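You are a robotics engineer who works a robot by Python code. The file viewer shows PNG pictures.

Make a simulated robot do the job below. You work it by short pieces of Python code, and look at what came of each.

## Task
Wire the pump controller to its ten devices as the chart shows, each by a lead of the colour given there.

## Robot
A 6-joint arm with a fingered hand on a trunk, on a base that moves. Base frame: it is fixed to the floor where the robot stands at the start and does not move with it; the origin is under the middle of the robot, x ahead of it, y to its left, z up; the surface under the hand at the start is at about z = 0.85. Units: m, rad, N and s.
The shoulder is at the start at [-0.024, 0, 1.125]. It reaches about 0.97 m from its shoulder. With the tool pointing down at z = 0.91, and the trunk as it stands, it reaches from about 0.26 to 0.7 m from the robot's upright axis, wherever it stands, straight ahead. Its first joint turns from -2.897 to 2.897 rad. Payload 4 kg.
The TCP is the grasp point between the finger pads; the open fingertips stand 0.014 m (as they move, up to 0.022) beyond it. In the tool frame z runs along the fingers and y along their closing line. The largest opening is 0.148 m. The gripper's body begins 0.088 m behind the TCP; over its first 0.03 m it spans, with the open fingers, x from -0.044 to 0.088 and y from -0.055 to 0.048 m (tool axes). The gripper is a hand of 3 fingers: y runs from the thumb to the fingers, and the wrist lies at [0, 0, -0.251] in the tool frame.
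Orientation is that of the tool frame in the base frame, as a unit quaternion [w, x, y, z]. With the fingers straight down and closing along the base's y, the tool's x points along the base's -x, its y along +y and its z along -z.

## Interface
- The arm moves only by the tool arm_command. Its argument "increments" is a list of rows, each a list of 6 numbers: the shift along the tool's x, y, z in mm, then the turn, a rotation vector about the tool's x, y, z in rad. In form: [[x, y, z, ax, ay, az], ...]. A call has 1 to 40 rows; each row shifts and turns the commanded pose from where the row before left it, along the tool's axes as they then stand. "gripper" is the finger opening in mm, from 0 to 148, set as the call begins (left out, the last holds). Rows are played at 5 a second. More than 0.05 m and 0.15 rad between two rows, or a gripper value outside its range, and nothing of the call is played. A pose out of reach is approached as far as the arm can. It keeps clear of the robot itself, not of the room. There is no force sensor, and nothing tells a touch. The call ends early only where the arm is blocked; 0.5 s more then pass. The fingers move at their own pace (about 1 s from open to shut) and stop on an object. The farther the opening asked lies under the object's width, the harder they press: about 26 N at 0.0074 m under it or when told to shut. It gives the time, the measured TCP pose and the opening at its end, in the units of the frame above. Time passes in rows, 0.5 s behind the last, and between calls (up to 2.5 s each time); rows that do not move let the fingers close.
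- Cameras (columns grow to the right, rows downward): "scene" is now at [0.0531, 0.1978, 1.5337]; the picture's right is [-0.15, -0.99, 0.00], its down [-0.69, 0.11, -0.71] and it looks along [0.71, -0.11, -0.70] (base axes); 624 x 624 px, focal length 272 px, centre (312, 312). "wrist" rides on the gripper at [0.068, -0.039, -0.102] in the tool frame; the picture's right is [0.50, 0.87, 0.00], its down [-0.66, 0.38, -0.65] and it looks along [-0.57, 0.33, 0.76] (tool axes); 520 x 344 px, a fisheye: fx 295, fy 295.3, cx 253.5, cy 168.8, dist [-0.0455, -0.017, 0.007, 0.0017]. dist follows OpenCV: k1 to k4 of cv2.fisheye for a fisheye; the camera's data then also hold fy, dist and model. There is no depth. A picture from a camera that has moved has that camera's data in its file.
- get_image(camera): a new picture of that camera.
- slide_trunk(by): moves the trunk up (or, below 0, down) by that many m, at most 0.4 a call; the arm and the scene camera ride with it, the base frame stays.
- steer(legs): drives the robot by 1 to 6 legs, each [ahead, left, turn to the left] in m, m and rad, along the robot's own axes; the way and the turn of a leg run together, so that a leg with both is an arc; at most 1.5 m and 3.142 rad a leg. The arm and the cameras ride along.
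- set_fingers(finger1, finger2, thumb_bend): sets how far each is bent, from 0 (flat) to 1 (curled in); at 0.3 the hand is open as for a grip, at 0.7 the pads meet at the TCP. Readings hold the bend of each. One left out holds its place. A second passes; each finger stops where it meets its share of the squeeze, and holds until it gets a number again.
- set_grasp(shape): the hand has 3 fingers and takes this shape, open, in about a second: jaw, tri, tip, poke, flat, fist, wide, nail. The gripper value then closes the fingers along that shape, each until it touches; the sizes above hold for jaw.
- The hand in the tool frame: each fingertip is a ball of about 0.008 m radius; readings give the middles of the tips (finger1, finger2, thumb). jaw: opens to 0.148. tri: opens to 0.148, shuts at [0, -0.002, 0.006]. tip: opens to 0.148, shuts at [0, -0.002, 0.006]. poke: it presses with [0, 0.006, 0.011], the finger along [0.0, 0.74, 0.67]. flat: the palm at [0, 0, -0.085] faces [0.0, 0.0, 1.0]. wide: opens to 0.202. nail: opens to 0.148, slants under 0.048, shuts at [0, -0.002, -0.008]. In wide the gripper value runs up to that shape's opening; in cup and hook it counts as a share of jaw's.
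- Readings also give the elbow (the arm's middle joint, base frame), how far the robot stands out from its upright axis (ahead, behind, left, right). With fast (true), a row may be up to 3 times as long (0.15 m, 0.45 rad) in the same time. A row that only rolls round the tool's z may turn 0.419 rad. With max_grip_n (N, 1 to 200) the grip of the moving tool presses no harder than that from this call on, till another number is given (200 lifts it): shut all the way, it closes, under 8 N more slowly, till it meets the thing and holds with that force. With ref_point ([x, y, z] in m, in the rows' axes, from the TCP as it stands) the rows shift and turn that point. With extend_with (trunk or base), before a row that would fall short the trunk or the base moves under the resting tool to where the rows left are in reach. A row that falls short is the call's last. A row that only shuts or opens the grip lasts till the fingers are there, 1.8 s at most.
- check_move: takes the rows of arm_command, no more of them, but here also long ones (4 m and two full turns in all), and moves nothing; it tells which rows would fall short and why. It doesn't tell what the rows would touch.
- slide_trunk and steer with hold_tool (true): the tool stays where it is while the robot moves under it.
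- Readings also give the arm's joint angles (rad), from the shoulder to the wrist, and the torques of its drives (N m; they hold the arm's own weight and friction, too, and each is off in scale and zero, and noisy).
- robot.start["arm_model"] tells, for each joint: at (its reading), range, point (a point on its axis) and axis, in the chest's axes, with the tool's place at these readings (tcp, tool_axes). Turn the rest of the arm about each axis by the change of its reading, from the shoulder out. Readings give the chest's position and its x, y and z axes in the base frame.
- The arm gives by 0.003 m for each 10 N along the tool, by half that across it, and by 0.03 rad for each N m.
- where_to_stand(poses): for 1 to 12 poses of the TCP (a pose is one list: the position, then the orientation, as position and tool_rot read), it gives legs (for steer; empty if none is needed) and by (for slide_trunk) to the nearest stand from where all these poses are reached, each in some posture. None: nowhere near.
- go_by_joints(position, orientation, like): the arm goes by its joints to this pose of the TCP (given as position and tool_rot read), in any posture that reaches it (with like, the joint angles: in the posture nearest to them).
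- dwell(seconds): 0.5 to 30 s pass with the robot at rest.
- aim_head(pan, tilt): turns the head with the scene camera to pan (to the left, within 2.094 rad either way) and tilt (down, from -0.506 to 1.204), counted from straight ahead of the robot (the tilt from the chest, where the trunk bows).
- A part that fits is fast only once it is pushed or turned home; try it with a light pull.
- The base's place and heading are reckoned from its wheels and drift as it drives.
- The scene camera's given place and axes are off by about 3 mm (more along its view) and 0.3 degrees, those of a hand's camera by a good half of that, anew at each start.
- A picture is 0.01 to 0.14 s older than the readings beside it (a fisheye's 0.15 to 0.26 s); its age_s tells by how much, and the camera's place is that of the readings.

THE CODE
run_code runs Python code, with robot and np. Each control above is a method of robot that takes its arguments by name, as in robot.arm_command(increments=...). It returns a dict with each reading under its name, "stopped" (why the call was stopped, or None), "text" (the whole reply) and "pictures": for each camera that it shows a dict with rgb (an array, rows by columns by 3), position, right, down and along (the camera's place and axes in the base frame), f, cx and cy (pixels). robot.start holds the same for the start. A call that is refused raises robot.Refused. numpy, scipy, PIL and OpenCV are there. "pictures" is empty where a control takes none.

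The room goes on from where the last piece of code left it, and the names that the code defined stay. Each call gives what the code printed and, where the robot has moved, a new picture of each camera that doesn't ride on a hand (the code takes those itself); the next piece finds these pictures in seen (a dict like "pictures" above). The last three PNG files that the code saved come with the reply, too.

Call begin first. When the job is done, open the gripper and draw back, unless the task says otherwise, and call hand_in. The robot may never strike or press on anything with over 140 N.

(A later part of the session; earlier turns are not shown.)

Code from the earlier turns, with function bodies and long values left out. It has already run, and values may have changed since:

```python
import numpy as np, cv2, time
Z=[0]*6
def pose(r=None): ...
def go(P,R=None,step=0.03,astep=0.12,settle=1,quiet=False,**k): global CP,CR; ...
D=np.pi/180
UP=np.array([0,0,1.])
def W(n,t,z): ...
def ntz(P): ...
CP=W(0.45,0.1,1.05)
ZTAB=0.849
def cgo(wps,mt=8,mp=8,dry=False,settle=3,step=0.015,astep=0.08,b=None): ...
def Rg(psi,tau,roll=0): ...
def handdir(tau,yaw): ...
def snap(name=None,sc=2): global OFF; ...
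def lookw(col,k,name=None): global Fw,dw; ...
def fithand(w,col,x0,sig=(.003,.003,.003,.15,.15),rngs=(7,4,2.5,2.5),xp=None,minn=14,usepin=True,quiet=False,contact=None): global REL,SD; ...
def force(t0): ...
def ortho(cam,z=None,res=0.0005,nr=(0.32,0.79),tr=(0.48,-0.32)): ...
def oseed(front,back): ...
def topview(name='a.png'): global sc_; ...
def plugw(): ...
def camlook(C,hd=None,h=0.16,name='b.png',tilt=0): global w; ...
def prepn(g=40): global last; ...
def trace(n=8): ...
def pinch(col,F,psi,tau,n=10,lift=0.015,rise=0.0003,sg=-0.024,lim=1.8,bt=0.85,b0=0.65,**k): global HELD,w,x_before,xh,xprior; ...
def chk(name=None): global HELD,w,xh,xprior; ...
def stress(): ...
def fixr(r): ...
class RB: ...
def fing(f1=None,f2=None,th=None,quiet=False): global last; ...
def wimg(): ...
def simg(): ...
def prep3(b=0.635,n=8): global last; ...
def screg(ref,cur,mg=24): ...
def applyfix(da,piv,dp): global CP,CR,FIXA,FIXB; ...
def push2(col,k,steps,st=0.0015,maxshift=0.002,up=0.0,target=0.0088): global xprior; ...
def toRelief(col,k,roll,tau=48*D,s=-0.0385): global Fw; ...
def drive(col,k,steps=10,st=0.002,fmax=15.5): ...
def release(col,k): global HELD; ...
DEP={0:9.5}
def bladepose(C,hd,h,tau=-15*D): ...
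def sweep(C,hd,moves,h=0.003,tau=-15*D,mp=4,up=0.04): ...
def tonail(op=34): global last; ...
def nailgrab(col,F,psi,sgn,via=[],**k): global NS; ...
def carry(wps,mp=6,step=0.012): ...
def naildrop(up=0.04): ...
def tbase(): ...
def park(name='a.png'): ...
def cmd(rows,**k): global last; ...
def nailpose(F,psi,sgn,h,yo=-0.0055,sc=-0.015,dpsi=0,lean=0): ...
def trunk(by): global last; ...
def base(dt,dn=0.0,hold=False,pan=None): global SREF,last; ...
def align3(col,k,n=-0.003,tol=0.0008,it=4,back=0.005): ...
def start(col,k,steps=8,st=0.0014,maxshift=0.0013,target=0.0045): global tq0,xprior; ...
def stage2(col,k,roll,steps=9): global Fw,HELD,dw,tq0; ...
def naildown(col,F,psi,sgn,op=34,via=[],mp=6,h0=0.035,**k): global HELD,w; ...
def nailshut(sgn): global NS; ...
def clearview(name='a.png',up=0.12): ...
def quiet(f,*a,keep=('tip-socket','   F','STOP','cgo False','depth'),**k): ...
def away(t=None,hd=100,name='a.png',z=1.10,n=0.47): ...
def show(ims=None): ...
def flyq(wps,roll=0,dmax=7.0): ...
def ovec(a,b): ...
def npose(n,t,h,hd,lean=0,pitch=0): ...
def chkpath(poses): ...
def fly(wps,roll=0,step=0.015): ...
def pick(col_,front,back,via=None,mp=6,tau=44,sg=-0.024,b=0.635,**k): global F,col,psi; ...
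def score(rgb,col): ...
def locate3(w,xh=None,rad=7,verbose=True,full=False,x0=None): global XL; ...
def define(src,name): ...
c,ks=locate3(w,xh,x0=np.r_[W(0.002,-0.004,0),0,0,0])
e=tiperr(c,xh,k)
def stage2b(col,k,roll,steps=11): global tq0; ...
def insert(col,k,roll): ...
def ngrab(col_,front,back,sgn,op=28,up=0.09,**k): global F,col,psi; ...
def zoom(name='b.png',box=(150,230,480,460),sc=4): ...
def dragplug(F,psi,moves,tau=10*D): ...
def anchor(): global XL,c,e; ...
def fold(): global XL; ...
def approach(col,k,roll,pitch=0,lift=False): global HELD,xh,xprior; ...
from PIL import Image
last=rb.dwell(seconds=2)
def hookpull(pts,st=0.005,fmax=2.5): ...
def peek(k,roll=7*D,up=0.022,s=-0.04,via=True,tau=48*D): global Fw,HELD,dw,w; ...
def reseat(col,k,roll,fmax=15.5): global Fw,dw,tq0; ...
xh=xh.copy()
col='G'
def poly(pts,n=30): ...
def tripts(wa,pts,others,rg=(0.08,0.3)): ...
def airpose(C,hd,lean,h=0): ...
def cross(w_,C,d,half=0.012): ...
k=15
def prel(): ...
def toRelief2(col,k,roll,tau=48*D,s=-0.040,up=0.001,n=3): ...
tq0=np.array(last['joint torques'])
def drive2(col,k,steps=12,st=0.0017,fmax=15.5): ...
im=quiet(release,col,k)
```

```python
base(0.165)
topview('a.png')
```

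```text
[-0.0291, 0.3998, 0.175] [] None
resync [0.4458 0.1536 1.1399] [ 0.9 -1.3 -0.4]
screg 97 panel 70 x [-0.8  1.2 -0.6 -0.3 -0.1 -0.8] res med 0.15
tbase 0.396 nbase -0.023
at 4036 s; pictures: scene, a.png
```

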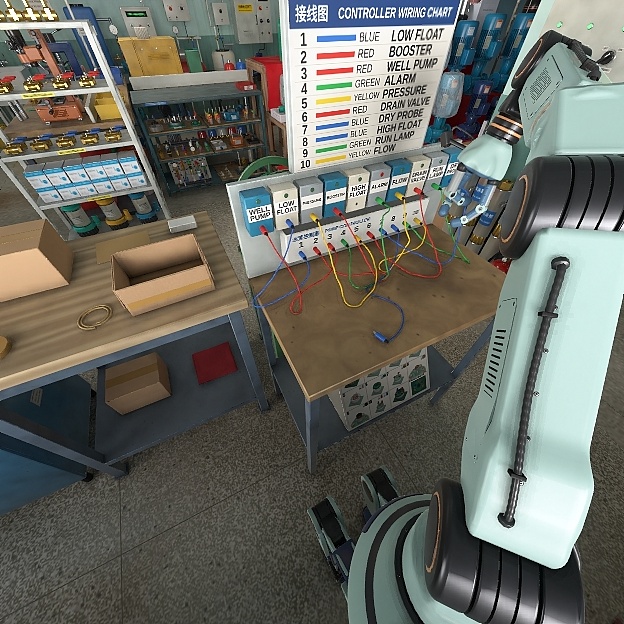

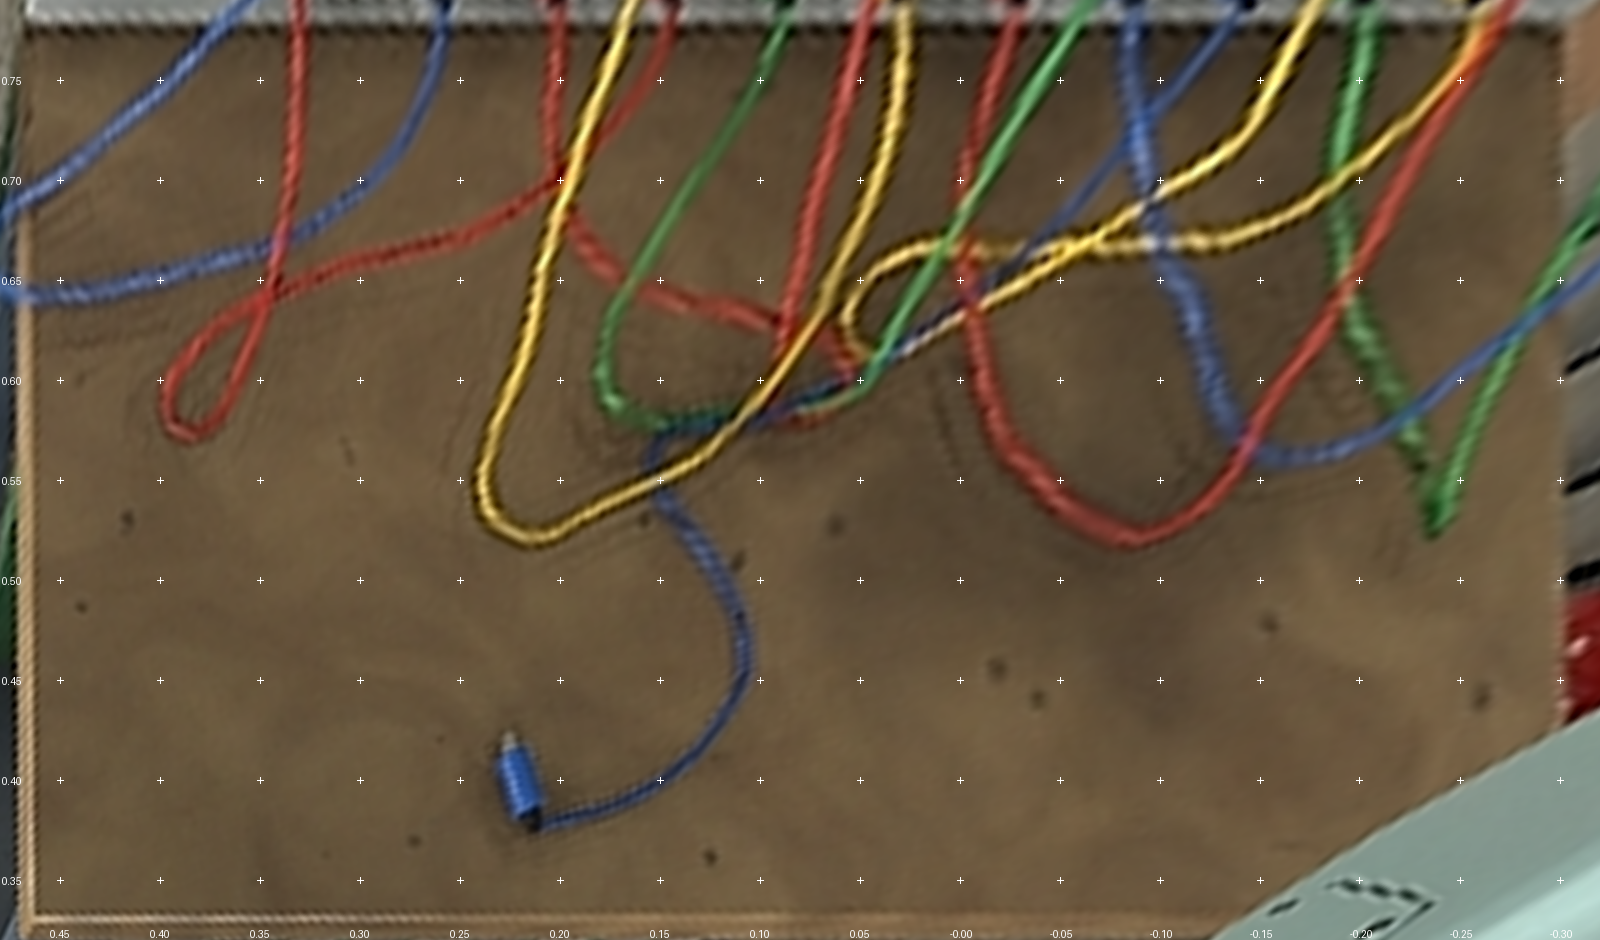

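```python
tonail(24)
cgo([(W(.44,.15,1.05),Rg(110*D,0))],step=0.03,astep=0.12,b=(0.6,0.6,0.6),settle=0)
ngrab('B',(511,748),(530,810),+1,op=24,sc=-0.014)
w=snap('b.png',3)
```

```text
cgo True 8 rows dip 0.5 err 0.0000 jump 0.18 table 197.5 dip panel 174.7 cam j6 1.23..1.72 qend [0.57 0.18 0.   1.57 0.1  1.23 0.82]
at ntz [0.4376 0.1507 1.0494] err [-2.5  0.2 -0.6] [ 0.   0.  -1.4] j [0.574, 0.182, 0.0, 1.576, 0.105, 1.232, 0.819]
[0.4148 0.2241 0.856 ] 28.524746994205888
naildown 
fit ntz [0.4142 0.2244 0.8557] psi 29.7 pitch 2.3 {0: (45, -0.0), 1: (6, 0.05), 2: (2, 0.33)}
fit ntz [0.4139 0.2248 0.8552] psi 29.9 pitch 3.1 {0: (37, 0.03), 1: (6, 0.03), 2: (4, 0.17)}
touch after 4.9 mm [1.04 0.71 0.18] z 0.8499
   4057.6 [0.74, 0.75, 0.65] [[5.9, 4.1, -6.7], [-6.3, 2.2, -6.7], [0.4, -6.6, -7.3]] [0.32, -15.03, 0.15, -5.24, 0.14, 0.02, 0.03]
gap 0.0
Traceback (most recent call last):
  File "code397", line 3, in <module>
    ngrab('B',(511,748),(530,810),+1,op=24,sc=-0.014)
    ~~~~~^^^^^^^^^^^^^^^^^^^^^^^^^^^^^^^^^^^^^^^^^^^^
  File "code250", line 6, in ngrab
    nailshut(sgn)
    ~~~~~~~~^^^^^
  File "code203", line 6, in nailshut
    if last['finger_gap']<0.006: raise RuntimeError('nail grip empty')
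                                 ^^^^^^^^^^^^^^^^^^^^^^^^^^^^^^^^^^^^^
RuntimeError: nail grip empty
at 4058 s; pictures: scene, b.png, a.png
```

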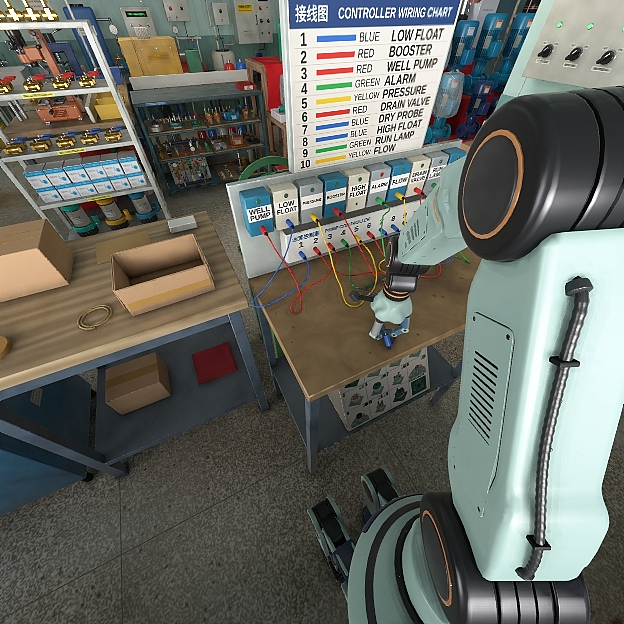

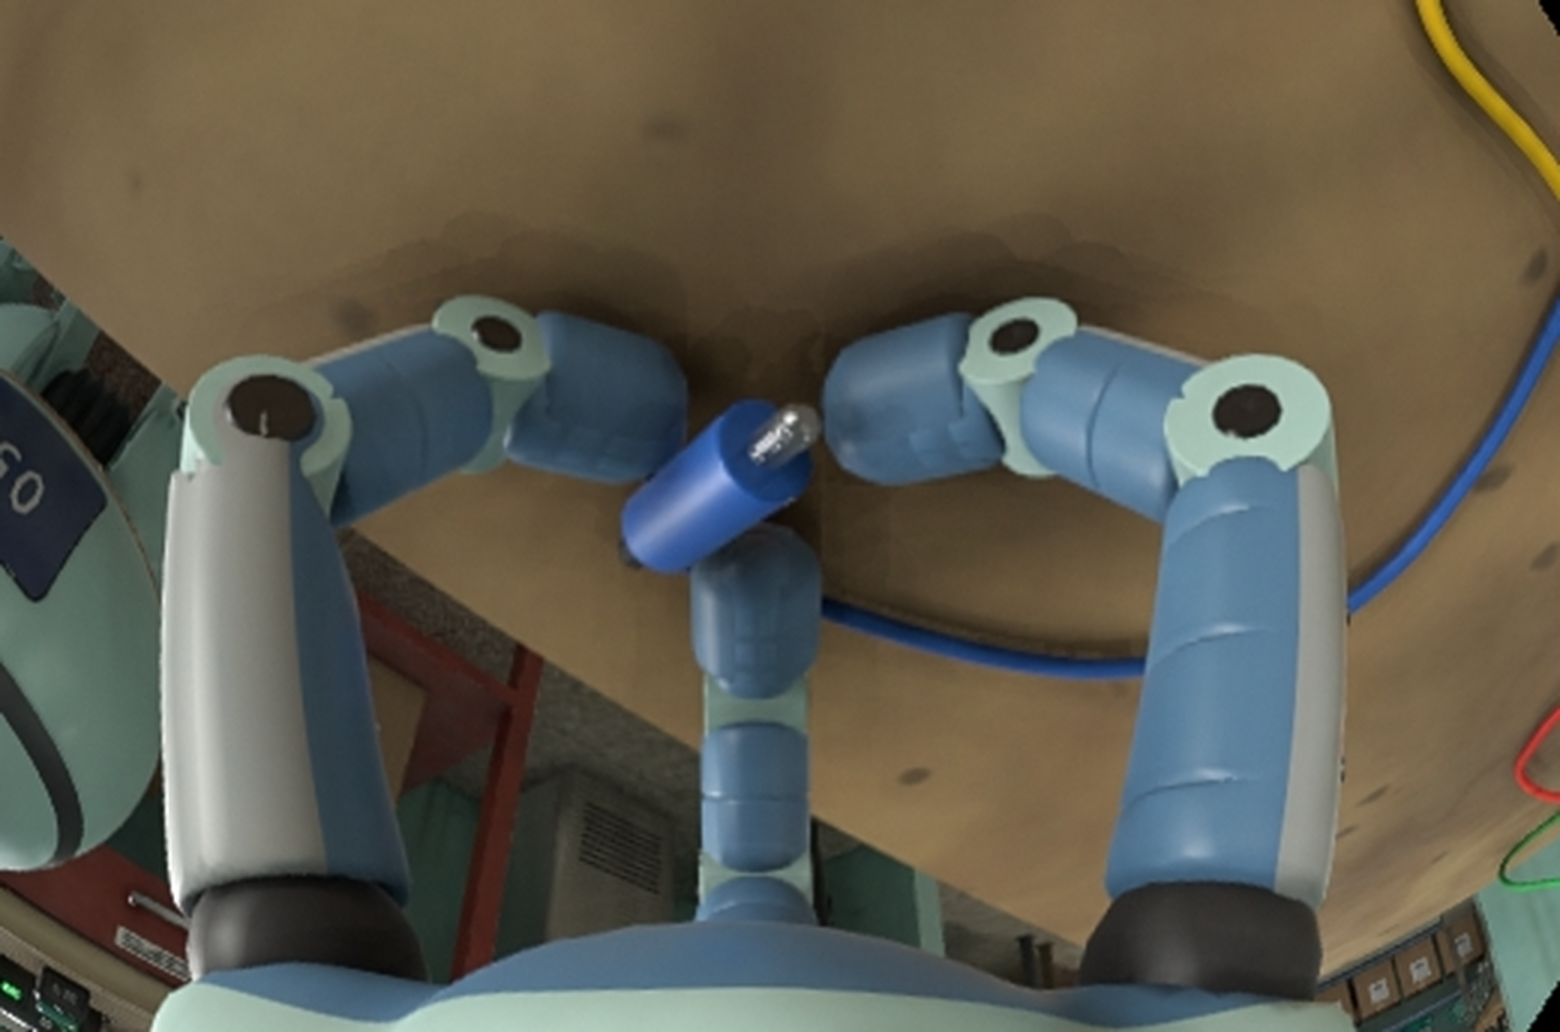

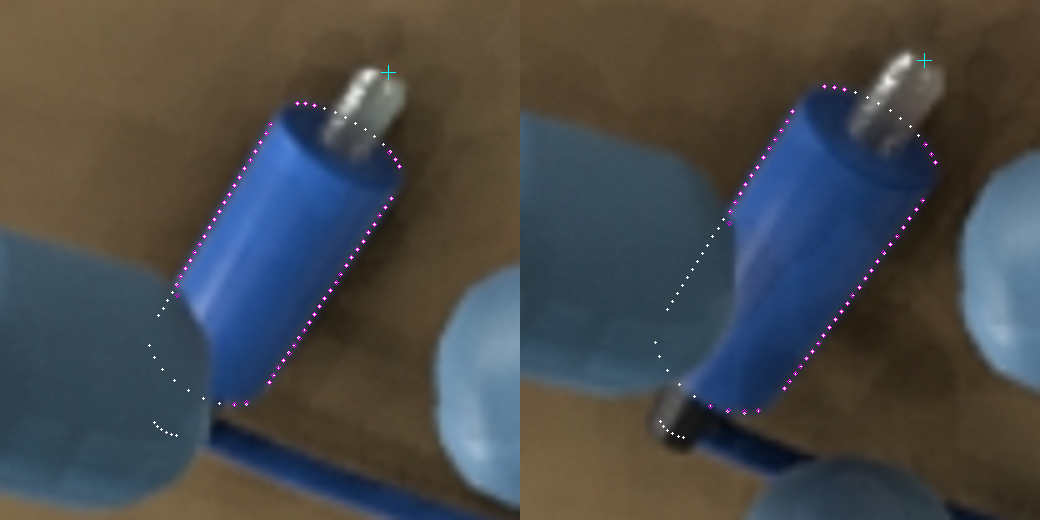

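```python
w=snap('b.png',3);s_=simg();Image.fromarray(s_['rgb'][280:380,340:440]).resize((1000,1000),Image.LANCZOS).save('c.png');print(ntz(pose()[0]))
```

```text
[0.4022 0.2135 0.867 ]
at 4058 s; pictures: b.png, c.png
```

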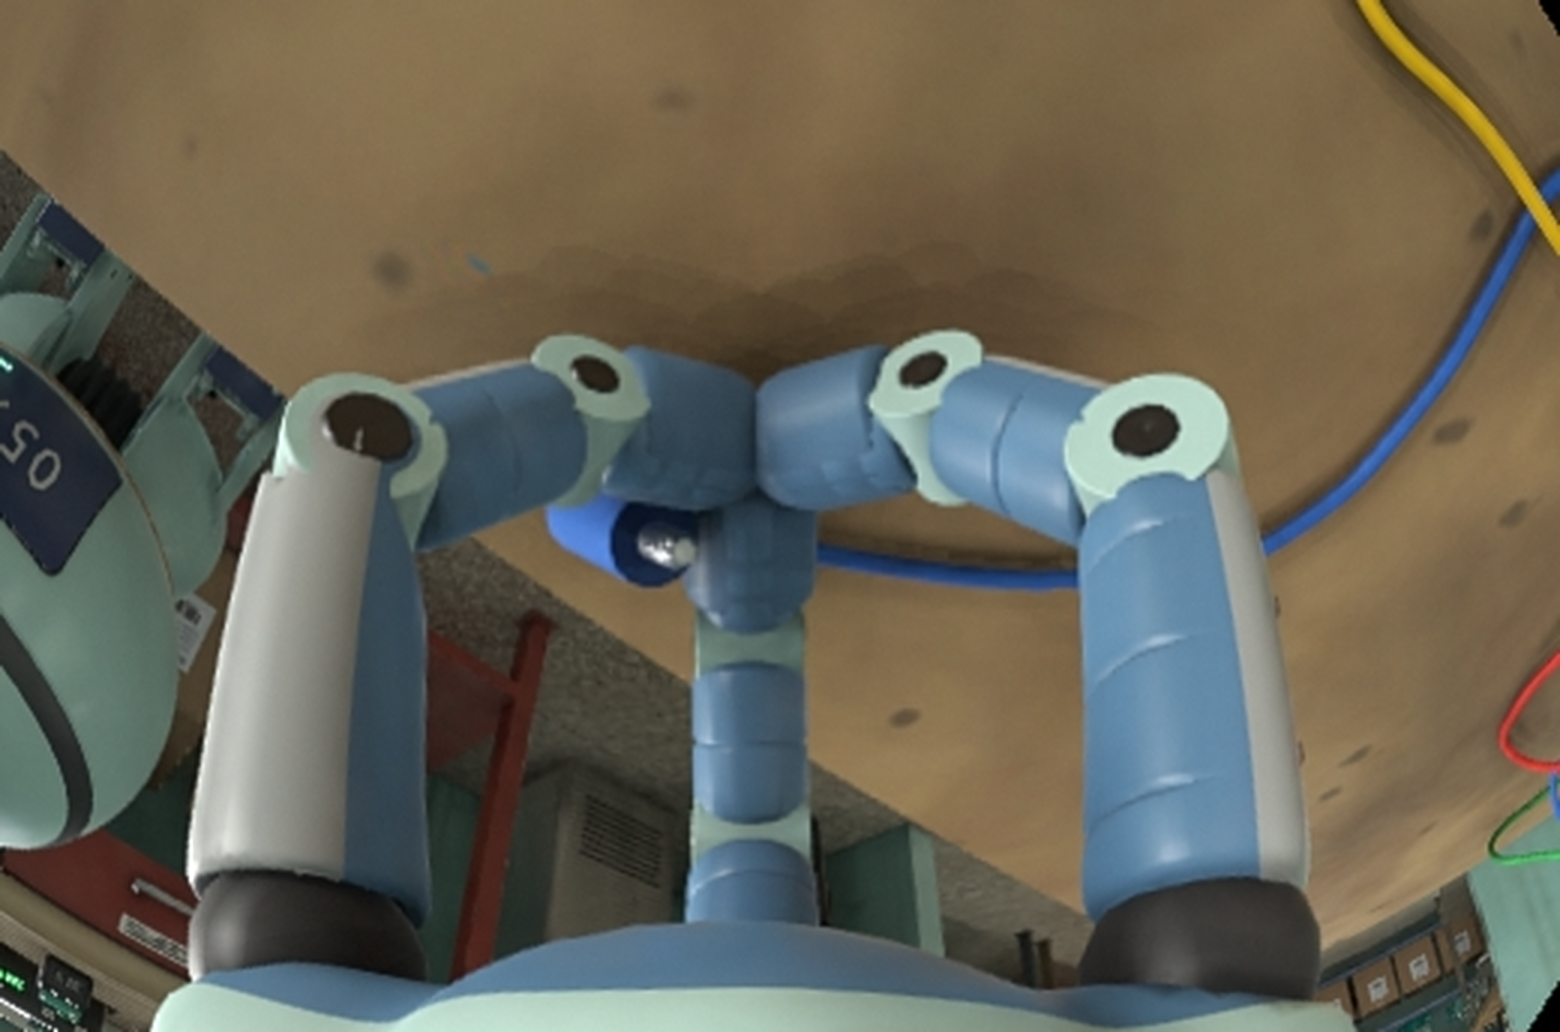

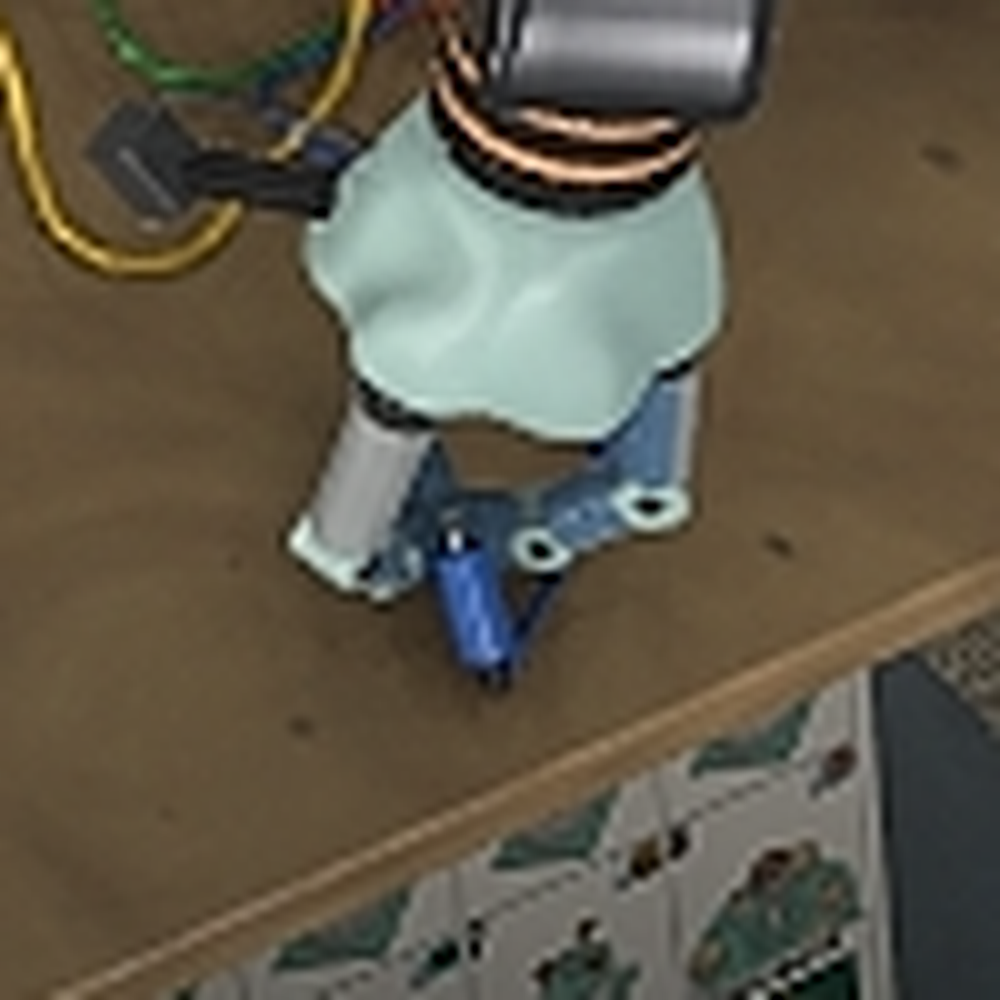

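```python
go(CP+W(0.012,0.003,-0.007),step=0.003,settle=1,quiet=True);go(CP+W(0.03,0.005,0),step=0.003,settle=2,quiet=True)
w=snap('b.png',3)
go(CP+0.07*UP,step=0.012,settle=1,quiet=True);cmd([Z]*4,gripper=26)
camlook(W(.40,.21,ZTAB),hd=120*D,h=0.19,name='c.png');ortho(w).crop((300,550,900,940)).resize((1200,780),Image.LANCZOS).save('a.png')
```

```text
cgo True 3 rows dip 0 err 0.0000 jump 0.05 table 79.4 dip panel 182.1 cam-plug12 j6 0.85..0.87 qend [0.5  0.14 0.   1.99 0.11 0.85 0.68]
at ntz [0.3903 0.2063 0.9363] err [-2.7  1.7 -0.1] [ 4.9 -2.8  3.9] j [0.499, 0.133, 0.0, 1.998, 0.119, 0.852, 0.674]
at 4068 s; pictures: scene, b.png, c.png, a.png
```

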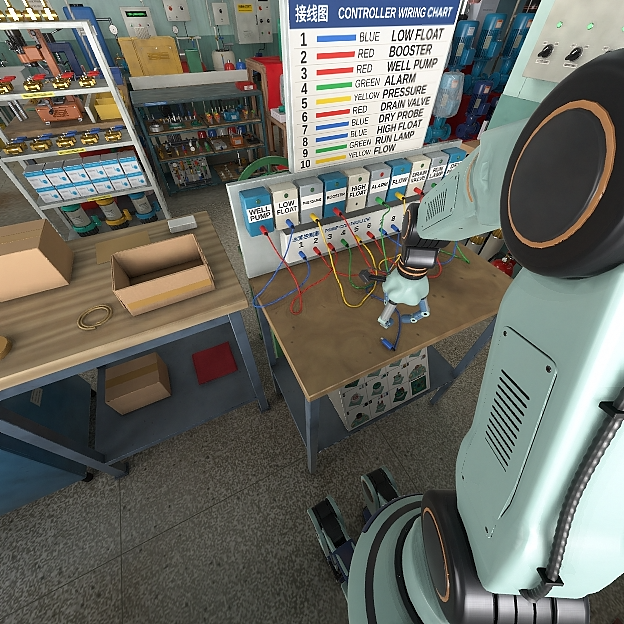

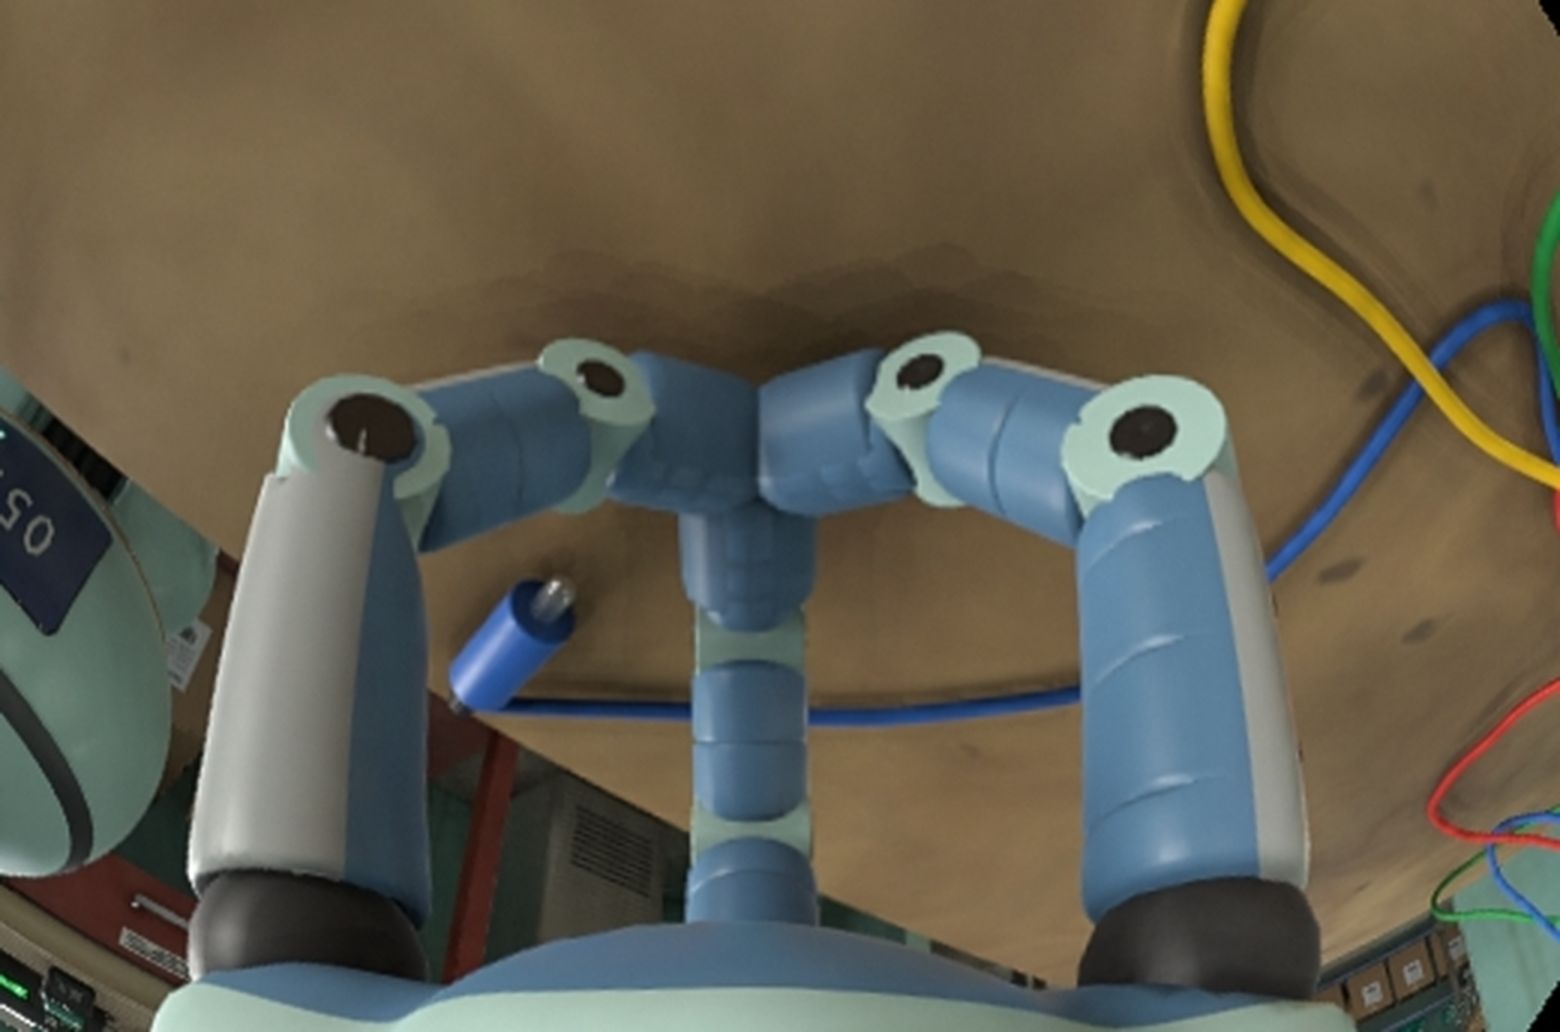

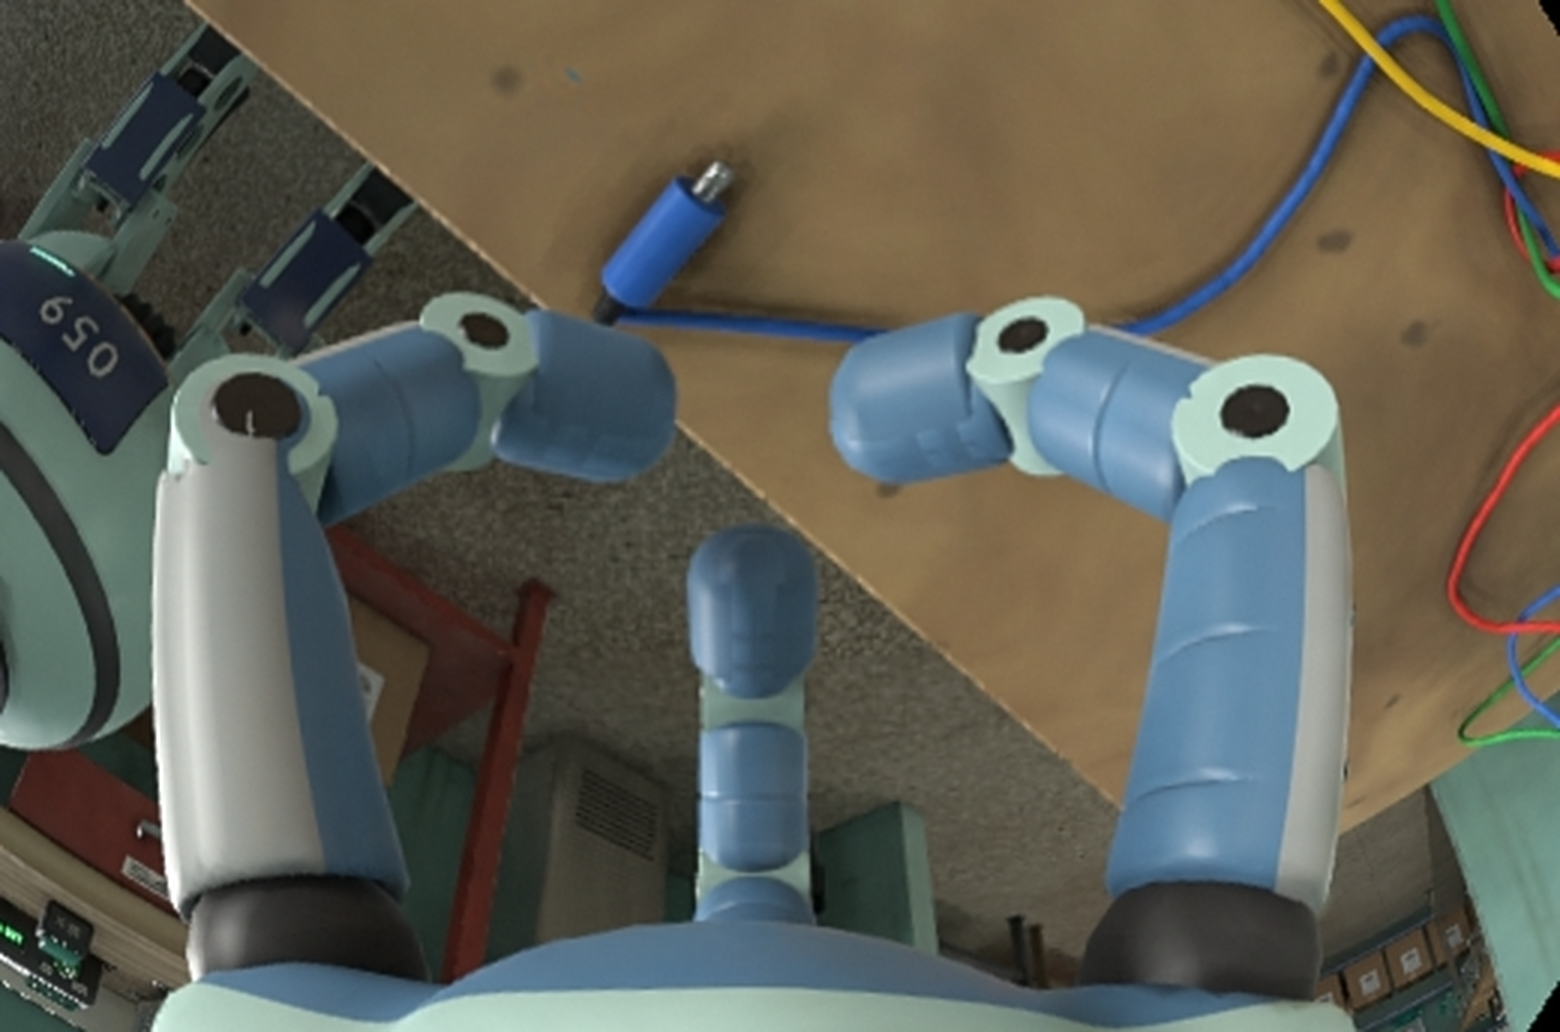

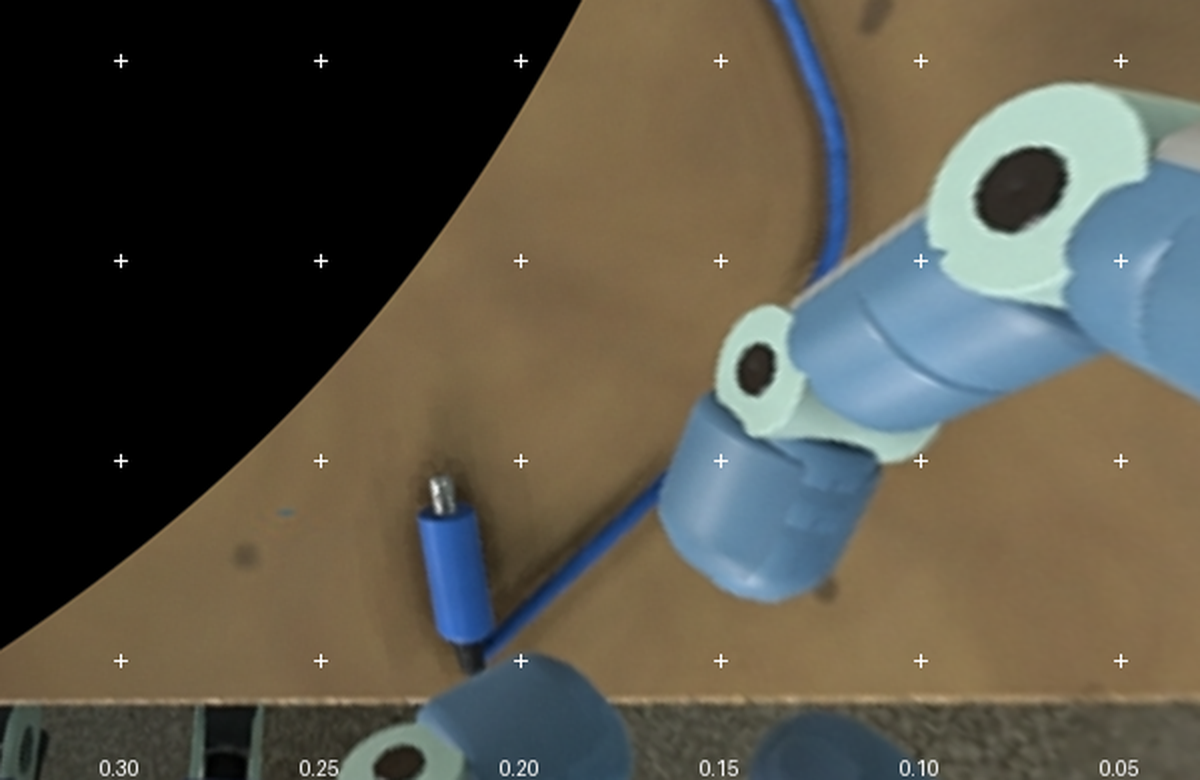

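```python
col='B';F,psi=oseed((300+447/2,550+520/2),(300+467/2,550+635/2));print(ntz(F),psi/D)
cmd([Z],gripper=24)
cgo([nailpose(F,psi,1,0.08,dpsi=a*D) for a in(10,70,130,180)],mt=-5,mp=6,settle=0,step=0.02,astep=0.12,b=(0.6,0.6,0.6))
F,psi=quiet(naildown,col,F,psi,-1,op=24,via=[],keep=('touch','no touch','cgo False','fit'),sc=-0.0145)
print(ntz(pose()[0]),last['joint angles'])
```

```text
[0.3854 0.2183 0.856 ] 21.352786141664712
cgo True 28 rows dip 0 err 0.0000 jump 0.12 table 77.5 dip panel 227.2 cam-plug12 j6 0.81..0.83 qend [ 0.48  0.08  0.    2.09  0.12  0.81 -2.3 ]
at ntz [0.3689 0.2223 0.9299] err [-1.   1.  -0.1] [ 2.4 -1.6 -0.6] j [0.483, 0.082, 0.0, 2.093, 0.119, 0.806, -2.304]
naildown 
fit ntz [0.3869 0.2207 0.8557] psi 21.1 pitch 0.2 {0: (42, 0.01), 1: (4, -0.01), 3: (9, 0.01)}
fit ntz [0.3881 0.221  0.8555] psi 20.8 pitch 0.7 {0: (35, 0.02), 1: (7, 0.02), 3: (9, -0.03)}
touch after 4.9 mm [1.44 1.11 0.17] z 0.8497
[0.3721 0.2241 0.8499] [0.459, 0.244, 0.0, 2.154, 0.15, 0.583, -2.311]
at 4081 s; pictures: scene, b.png, a.png
```

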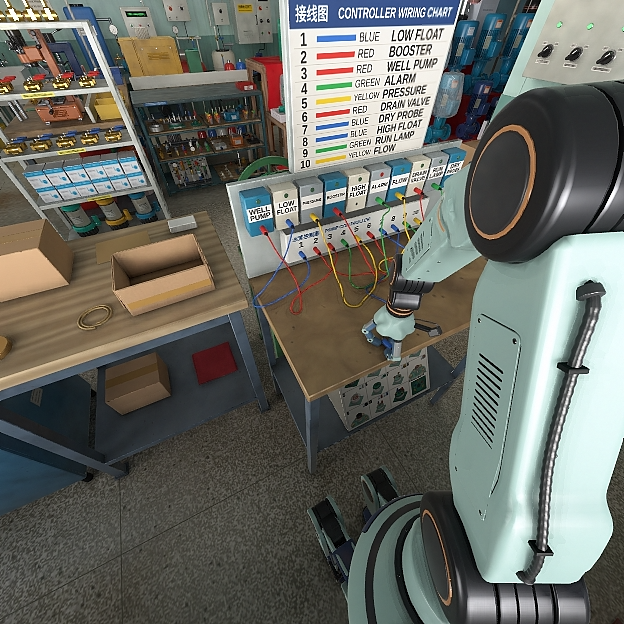

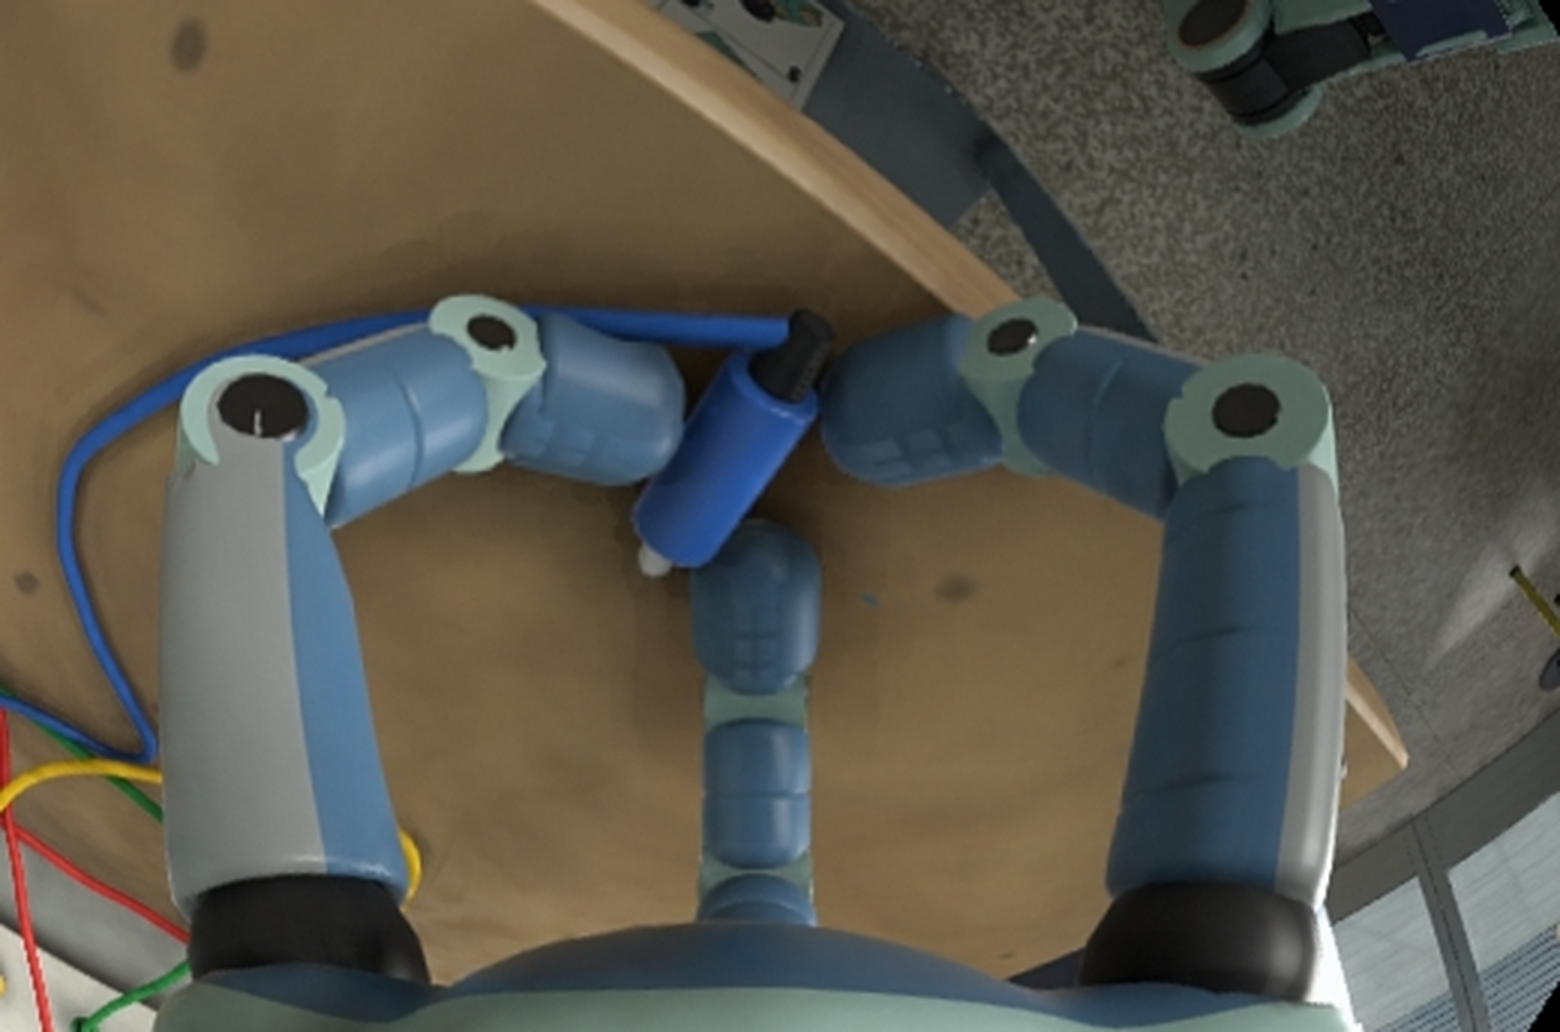

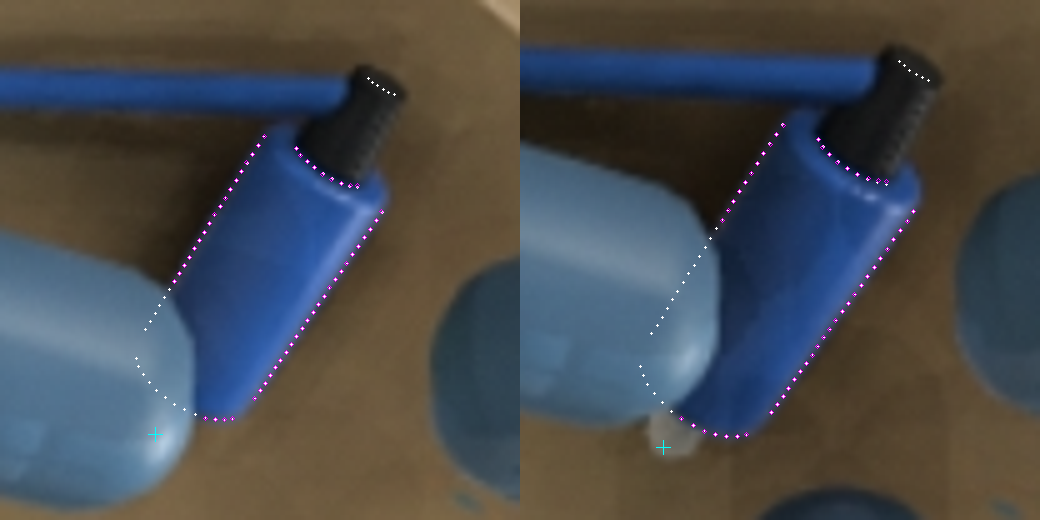

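```python
nailshut(-1)
carry([(.375,.215,.03,21),(.385,.18,.12,18),(.42,.13,.21,12),(.50,.10,.275,8)])
w=snap('b.png',3);topview('a.png')
```

```text
4084.9 [0.74, 0.74, 0.59] [[7.1, 8.2, -11.0], [-7.8, 7.4, -10.6], [0.1, -15.8, -9.8]] [-0.02, -13.9, 0.39, -5.47, 0.0, 0.0, 0.06]
gap 0.0146
cgo True 30 rows dip 0 err 0.0000 jump 0.08 table 20.8 dip panel 168.9 wrist j6 0.65..1.57 qend [ 0.6   0.4   0.    1.02  0.1   1.57 -2.1 ]
at ntz [0.4997 0.1056 1.1259] err [-0.9  1.4 -0.1] [-0.5  6.   2.7] j [0.597, 0.401, 0.0, 1.012, 0.099, 1.58, -2.103]
at 4091 s; pictures: scene, b.png, a.png
```

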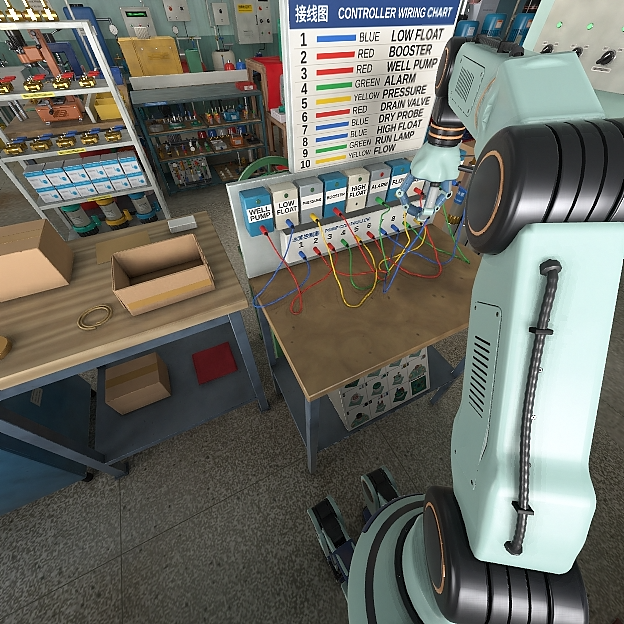

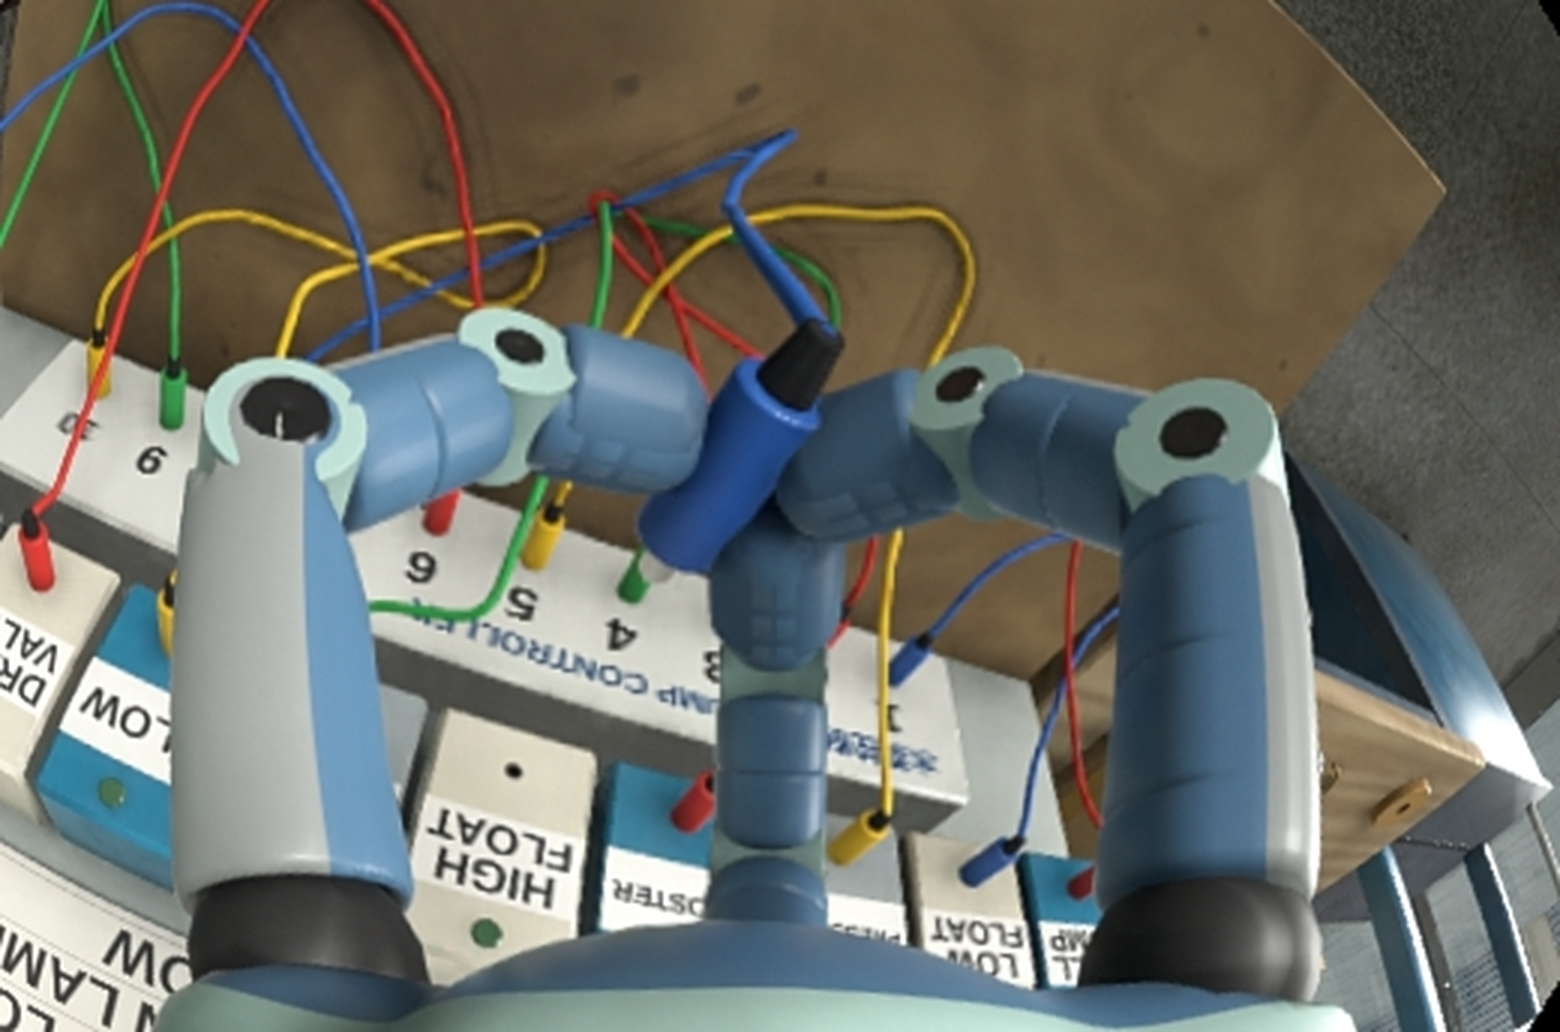

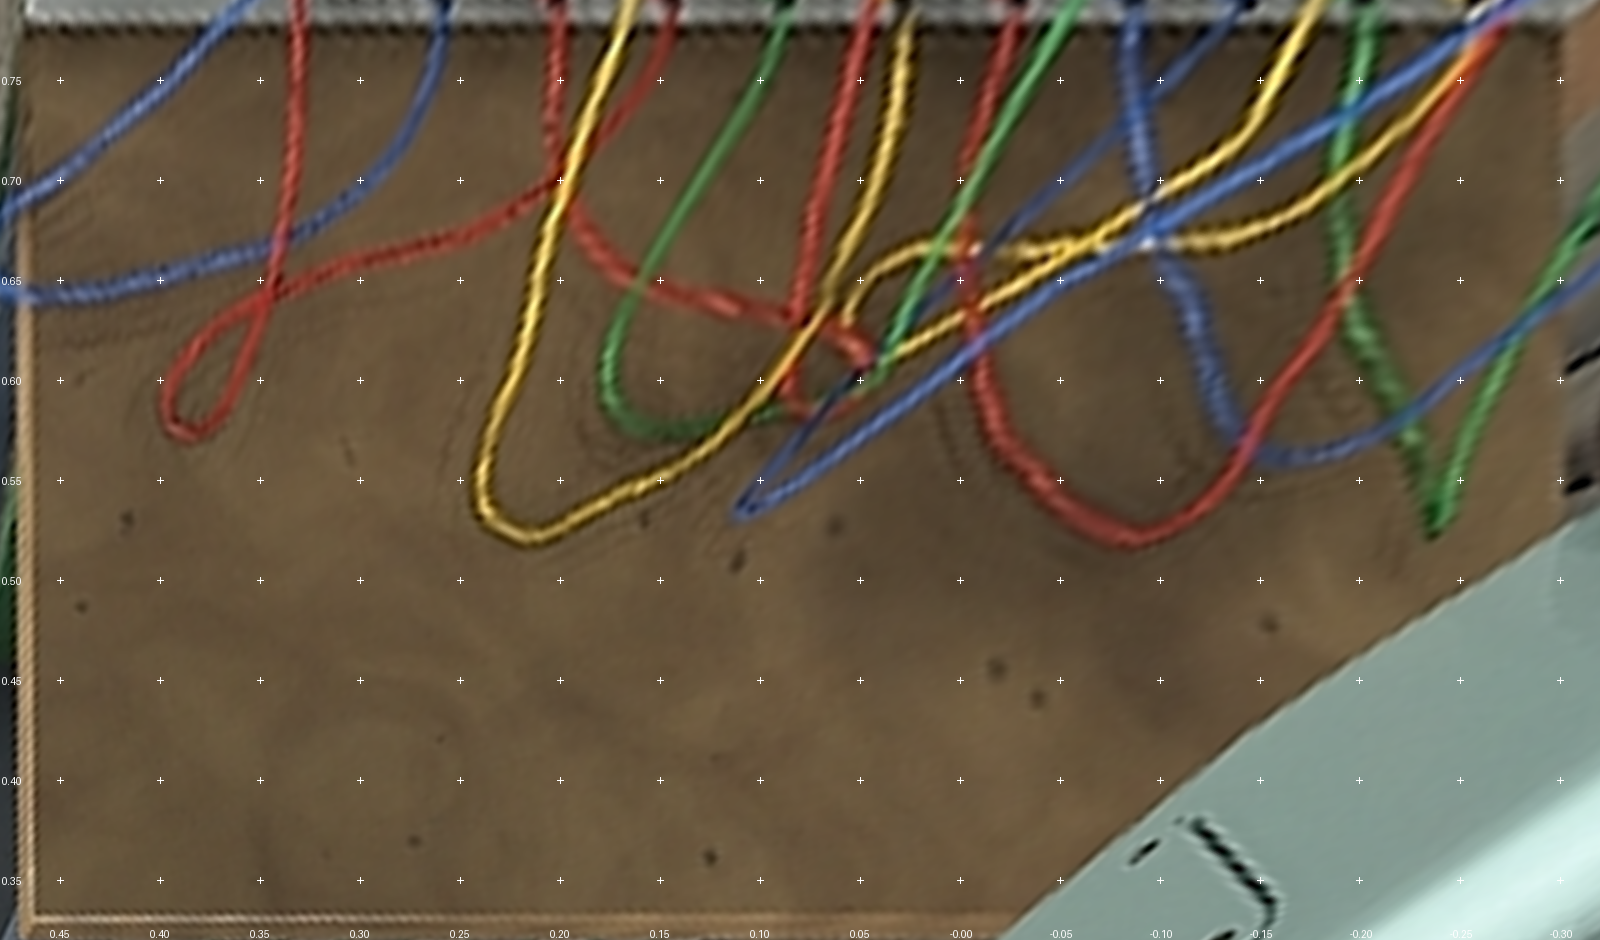

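```python
carry([(.42,.10,.24,0),(.37,.07,.16,-15),(.36,.01,.06,-25),(.385,-.04,.022,-25),(.455,-.055,.014,-5)])
w=snap('b.png',3);topview('a.png')
```

```text
cgo True 39 rows dip 0 err 0.0000 jump 0.08 table 12.5 dip panel 175.7 wrist-plug16 j6 0.93..1.54 qend [ 0.8   0.75  0.    1.19  0.15  1.07 -2.15]
at ntz [ 0.4558 -0.0503  0.8654] err [-0.5  0.8  0.4] [-2.   0.1  3.4] j [0.803, 0.752, 0.0, 1.192, 0.147, 1.072, -2.152]
at 4100 s; pictures: scene, b.png, a.png
```

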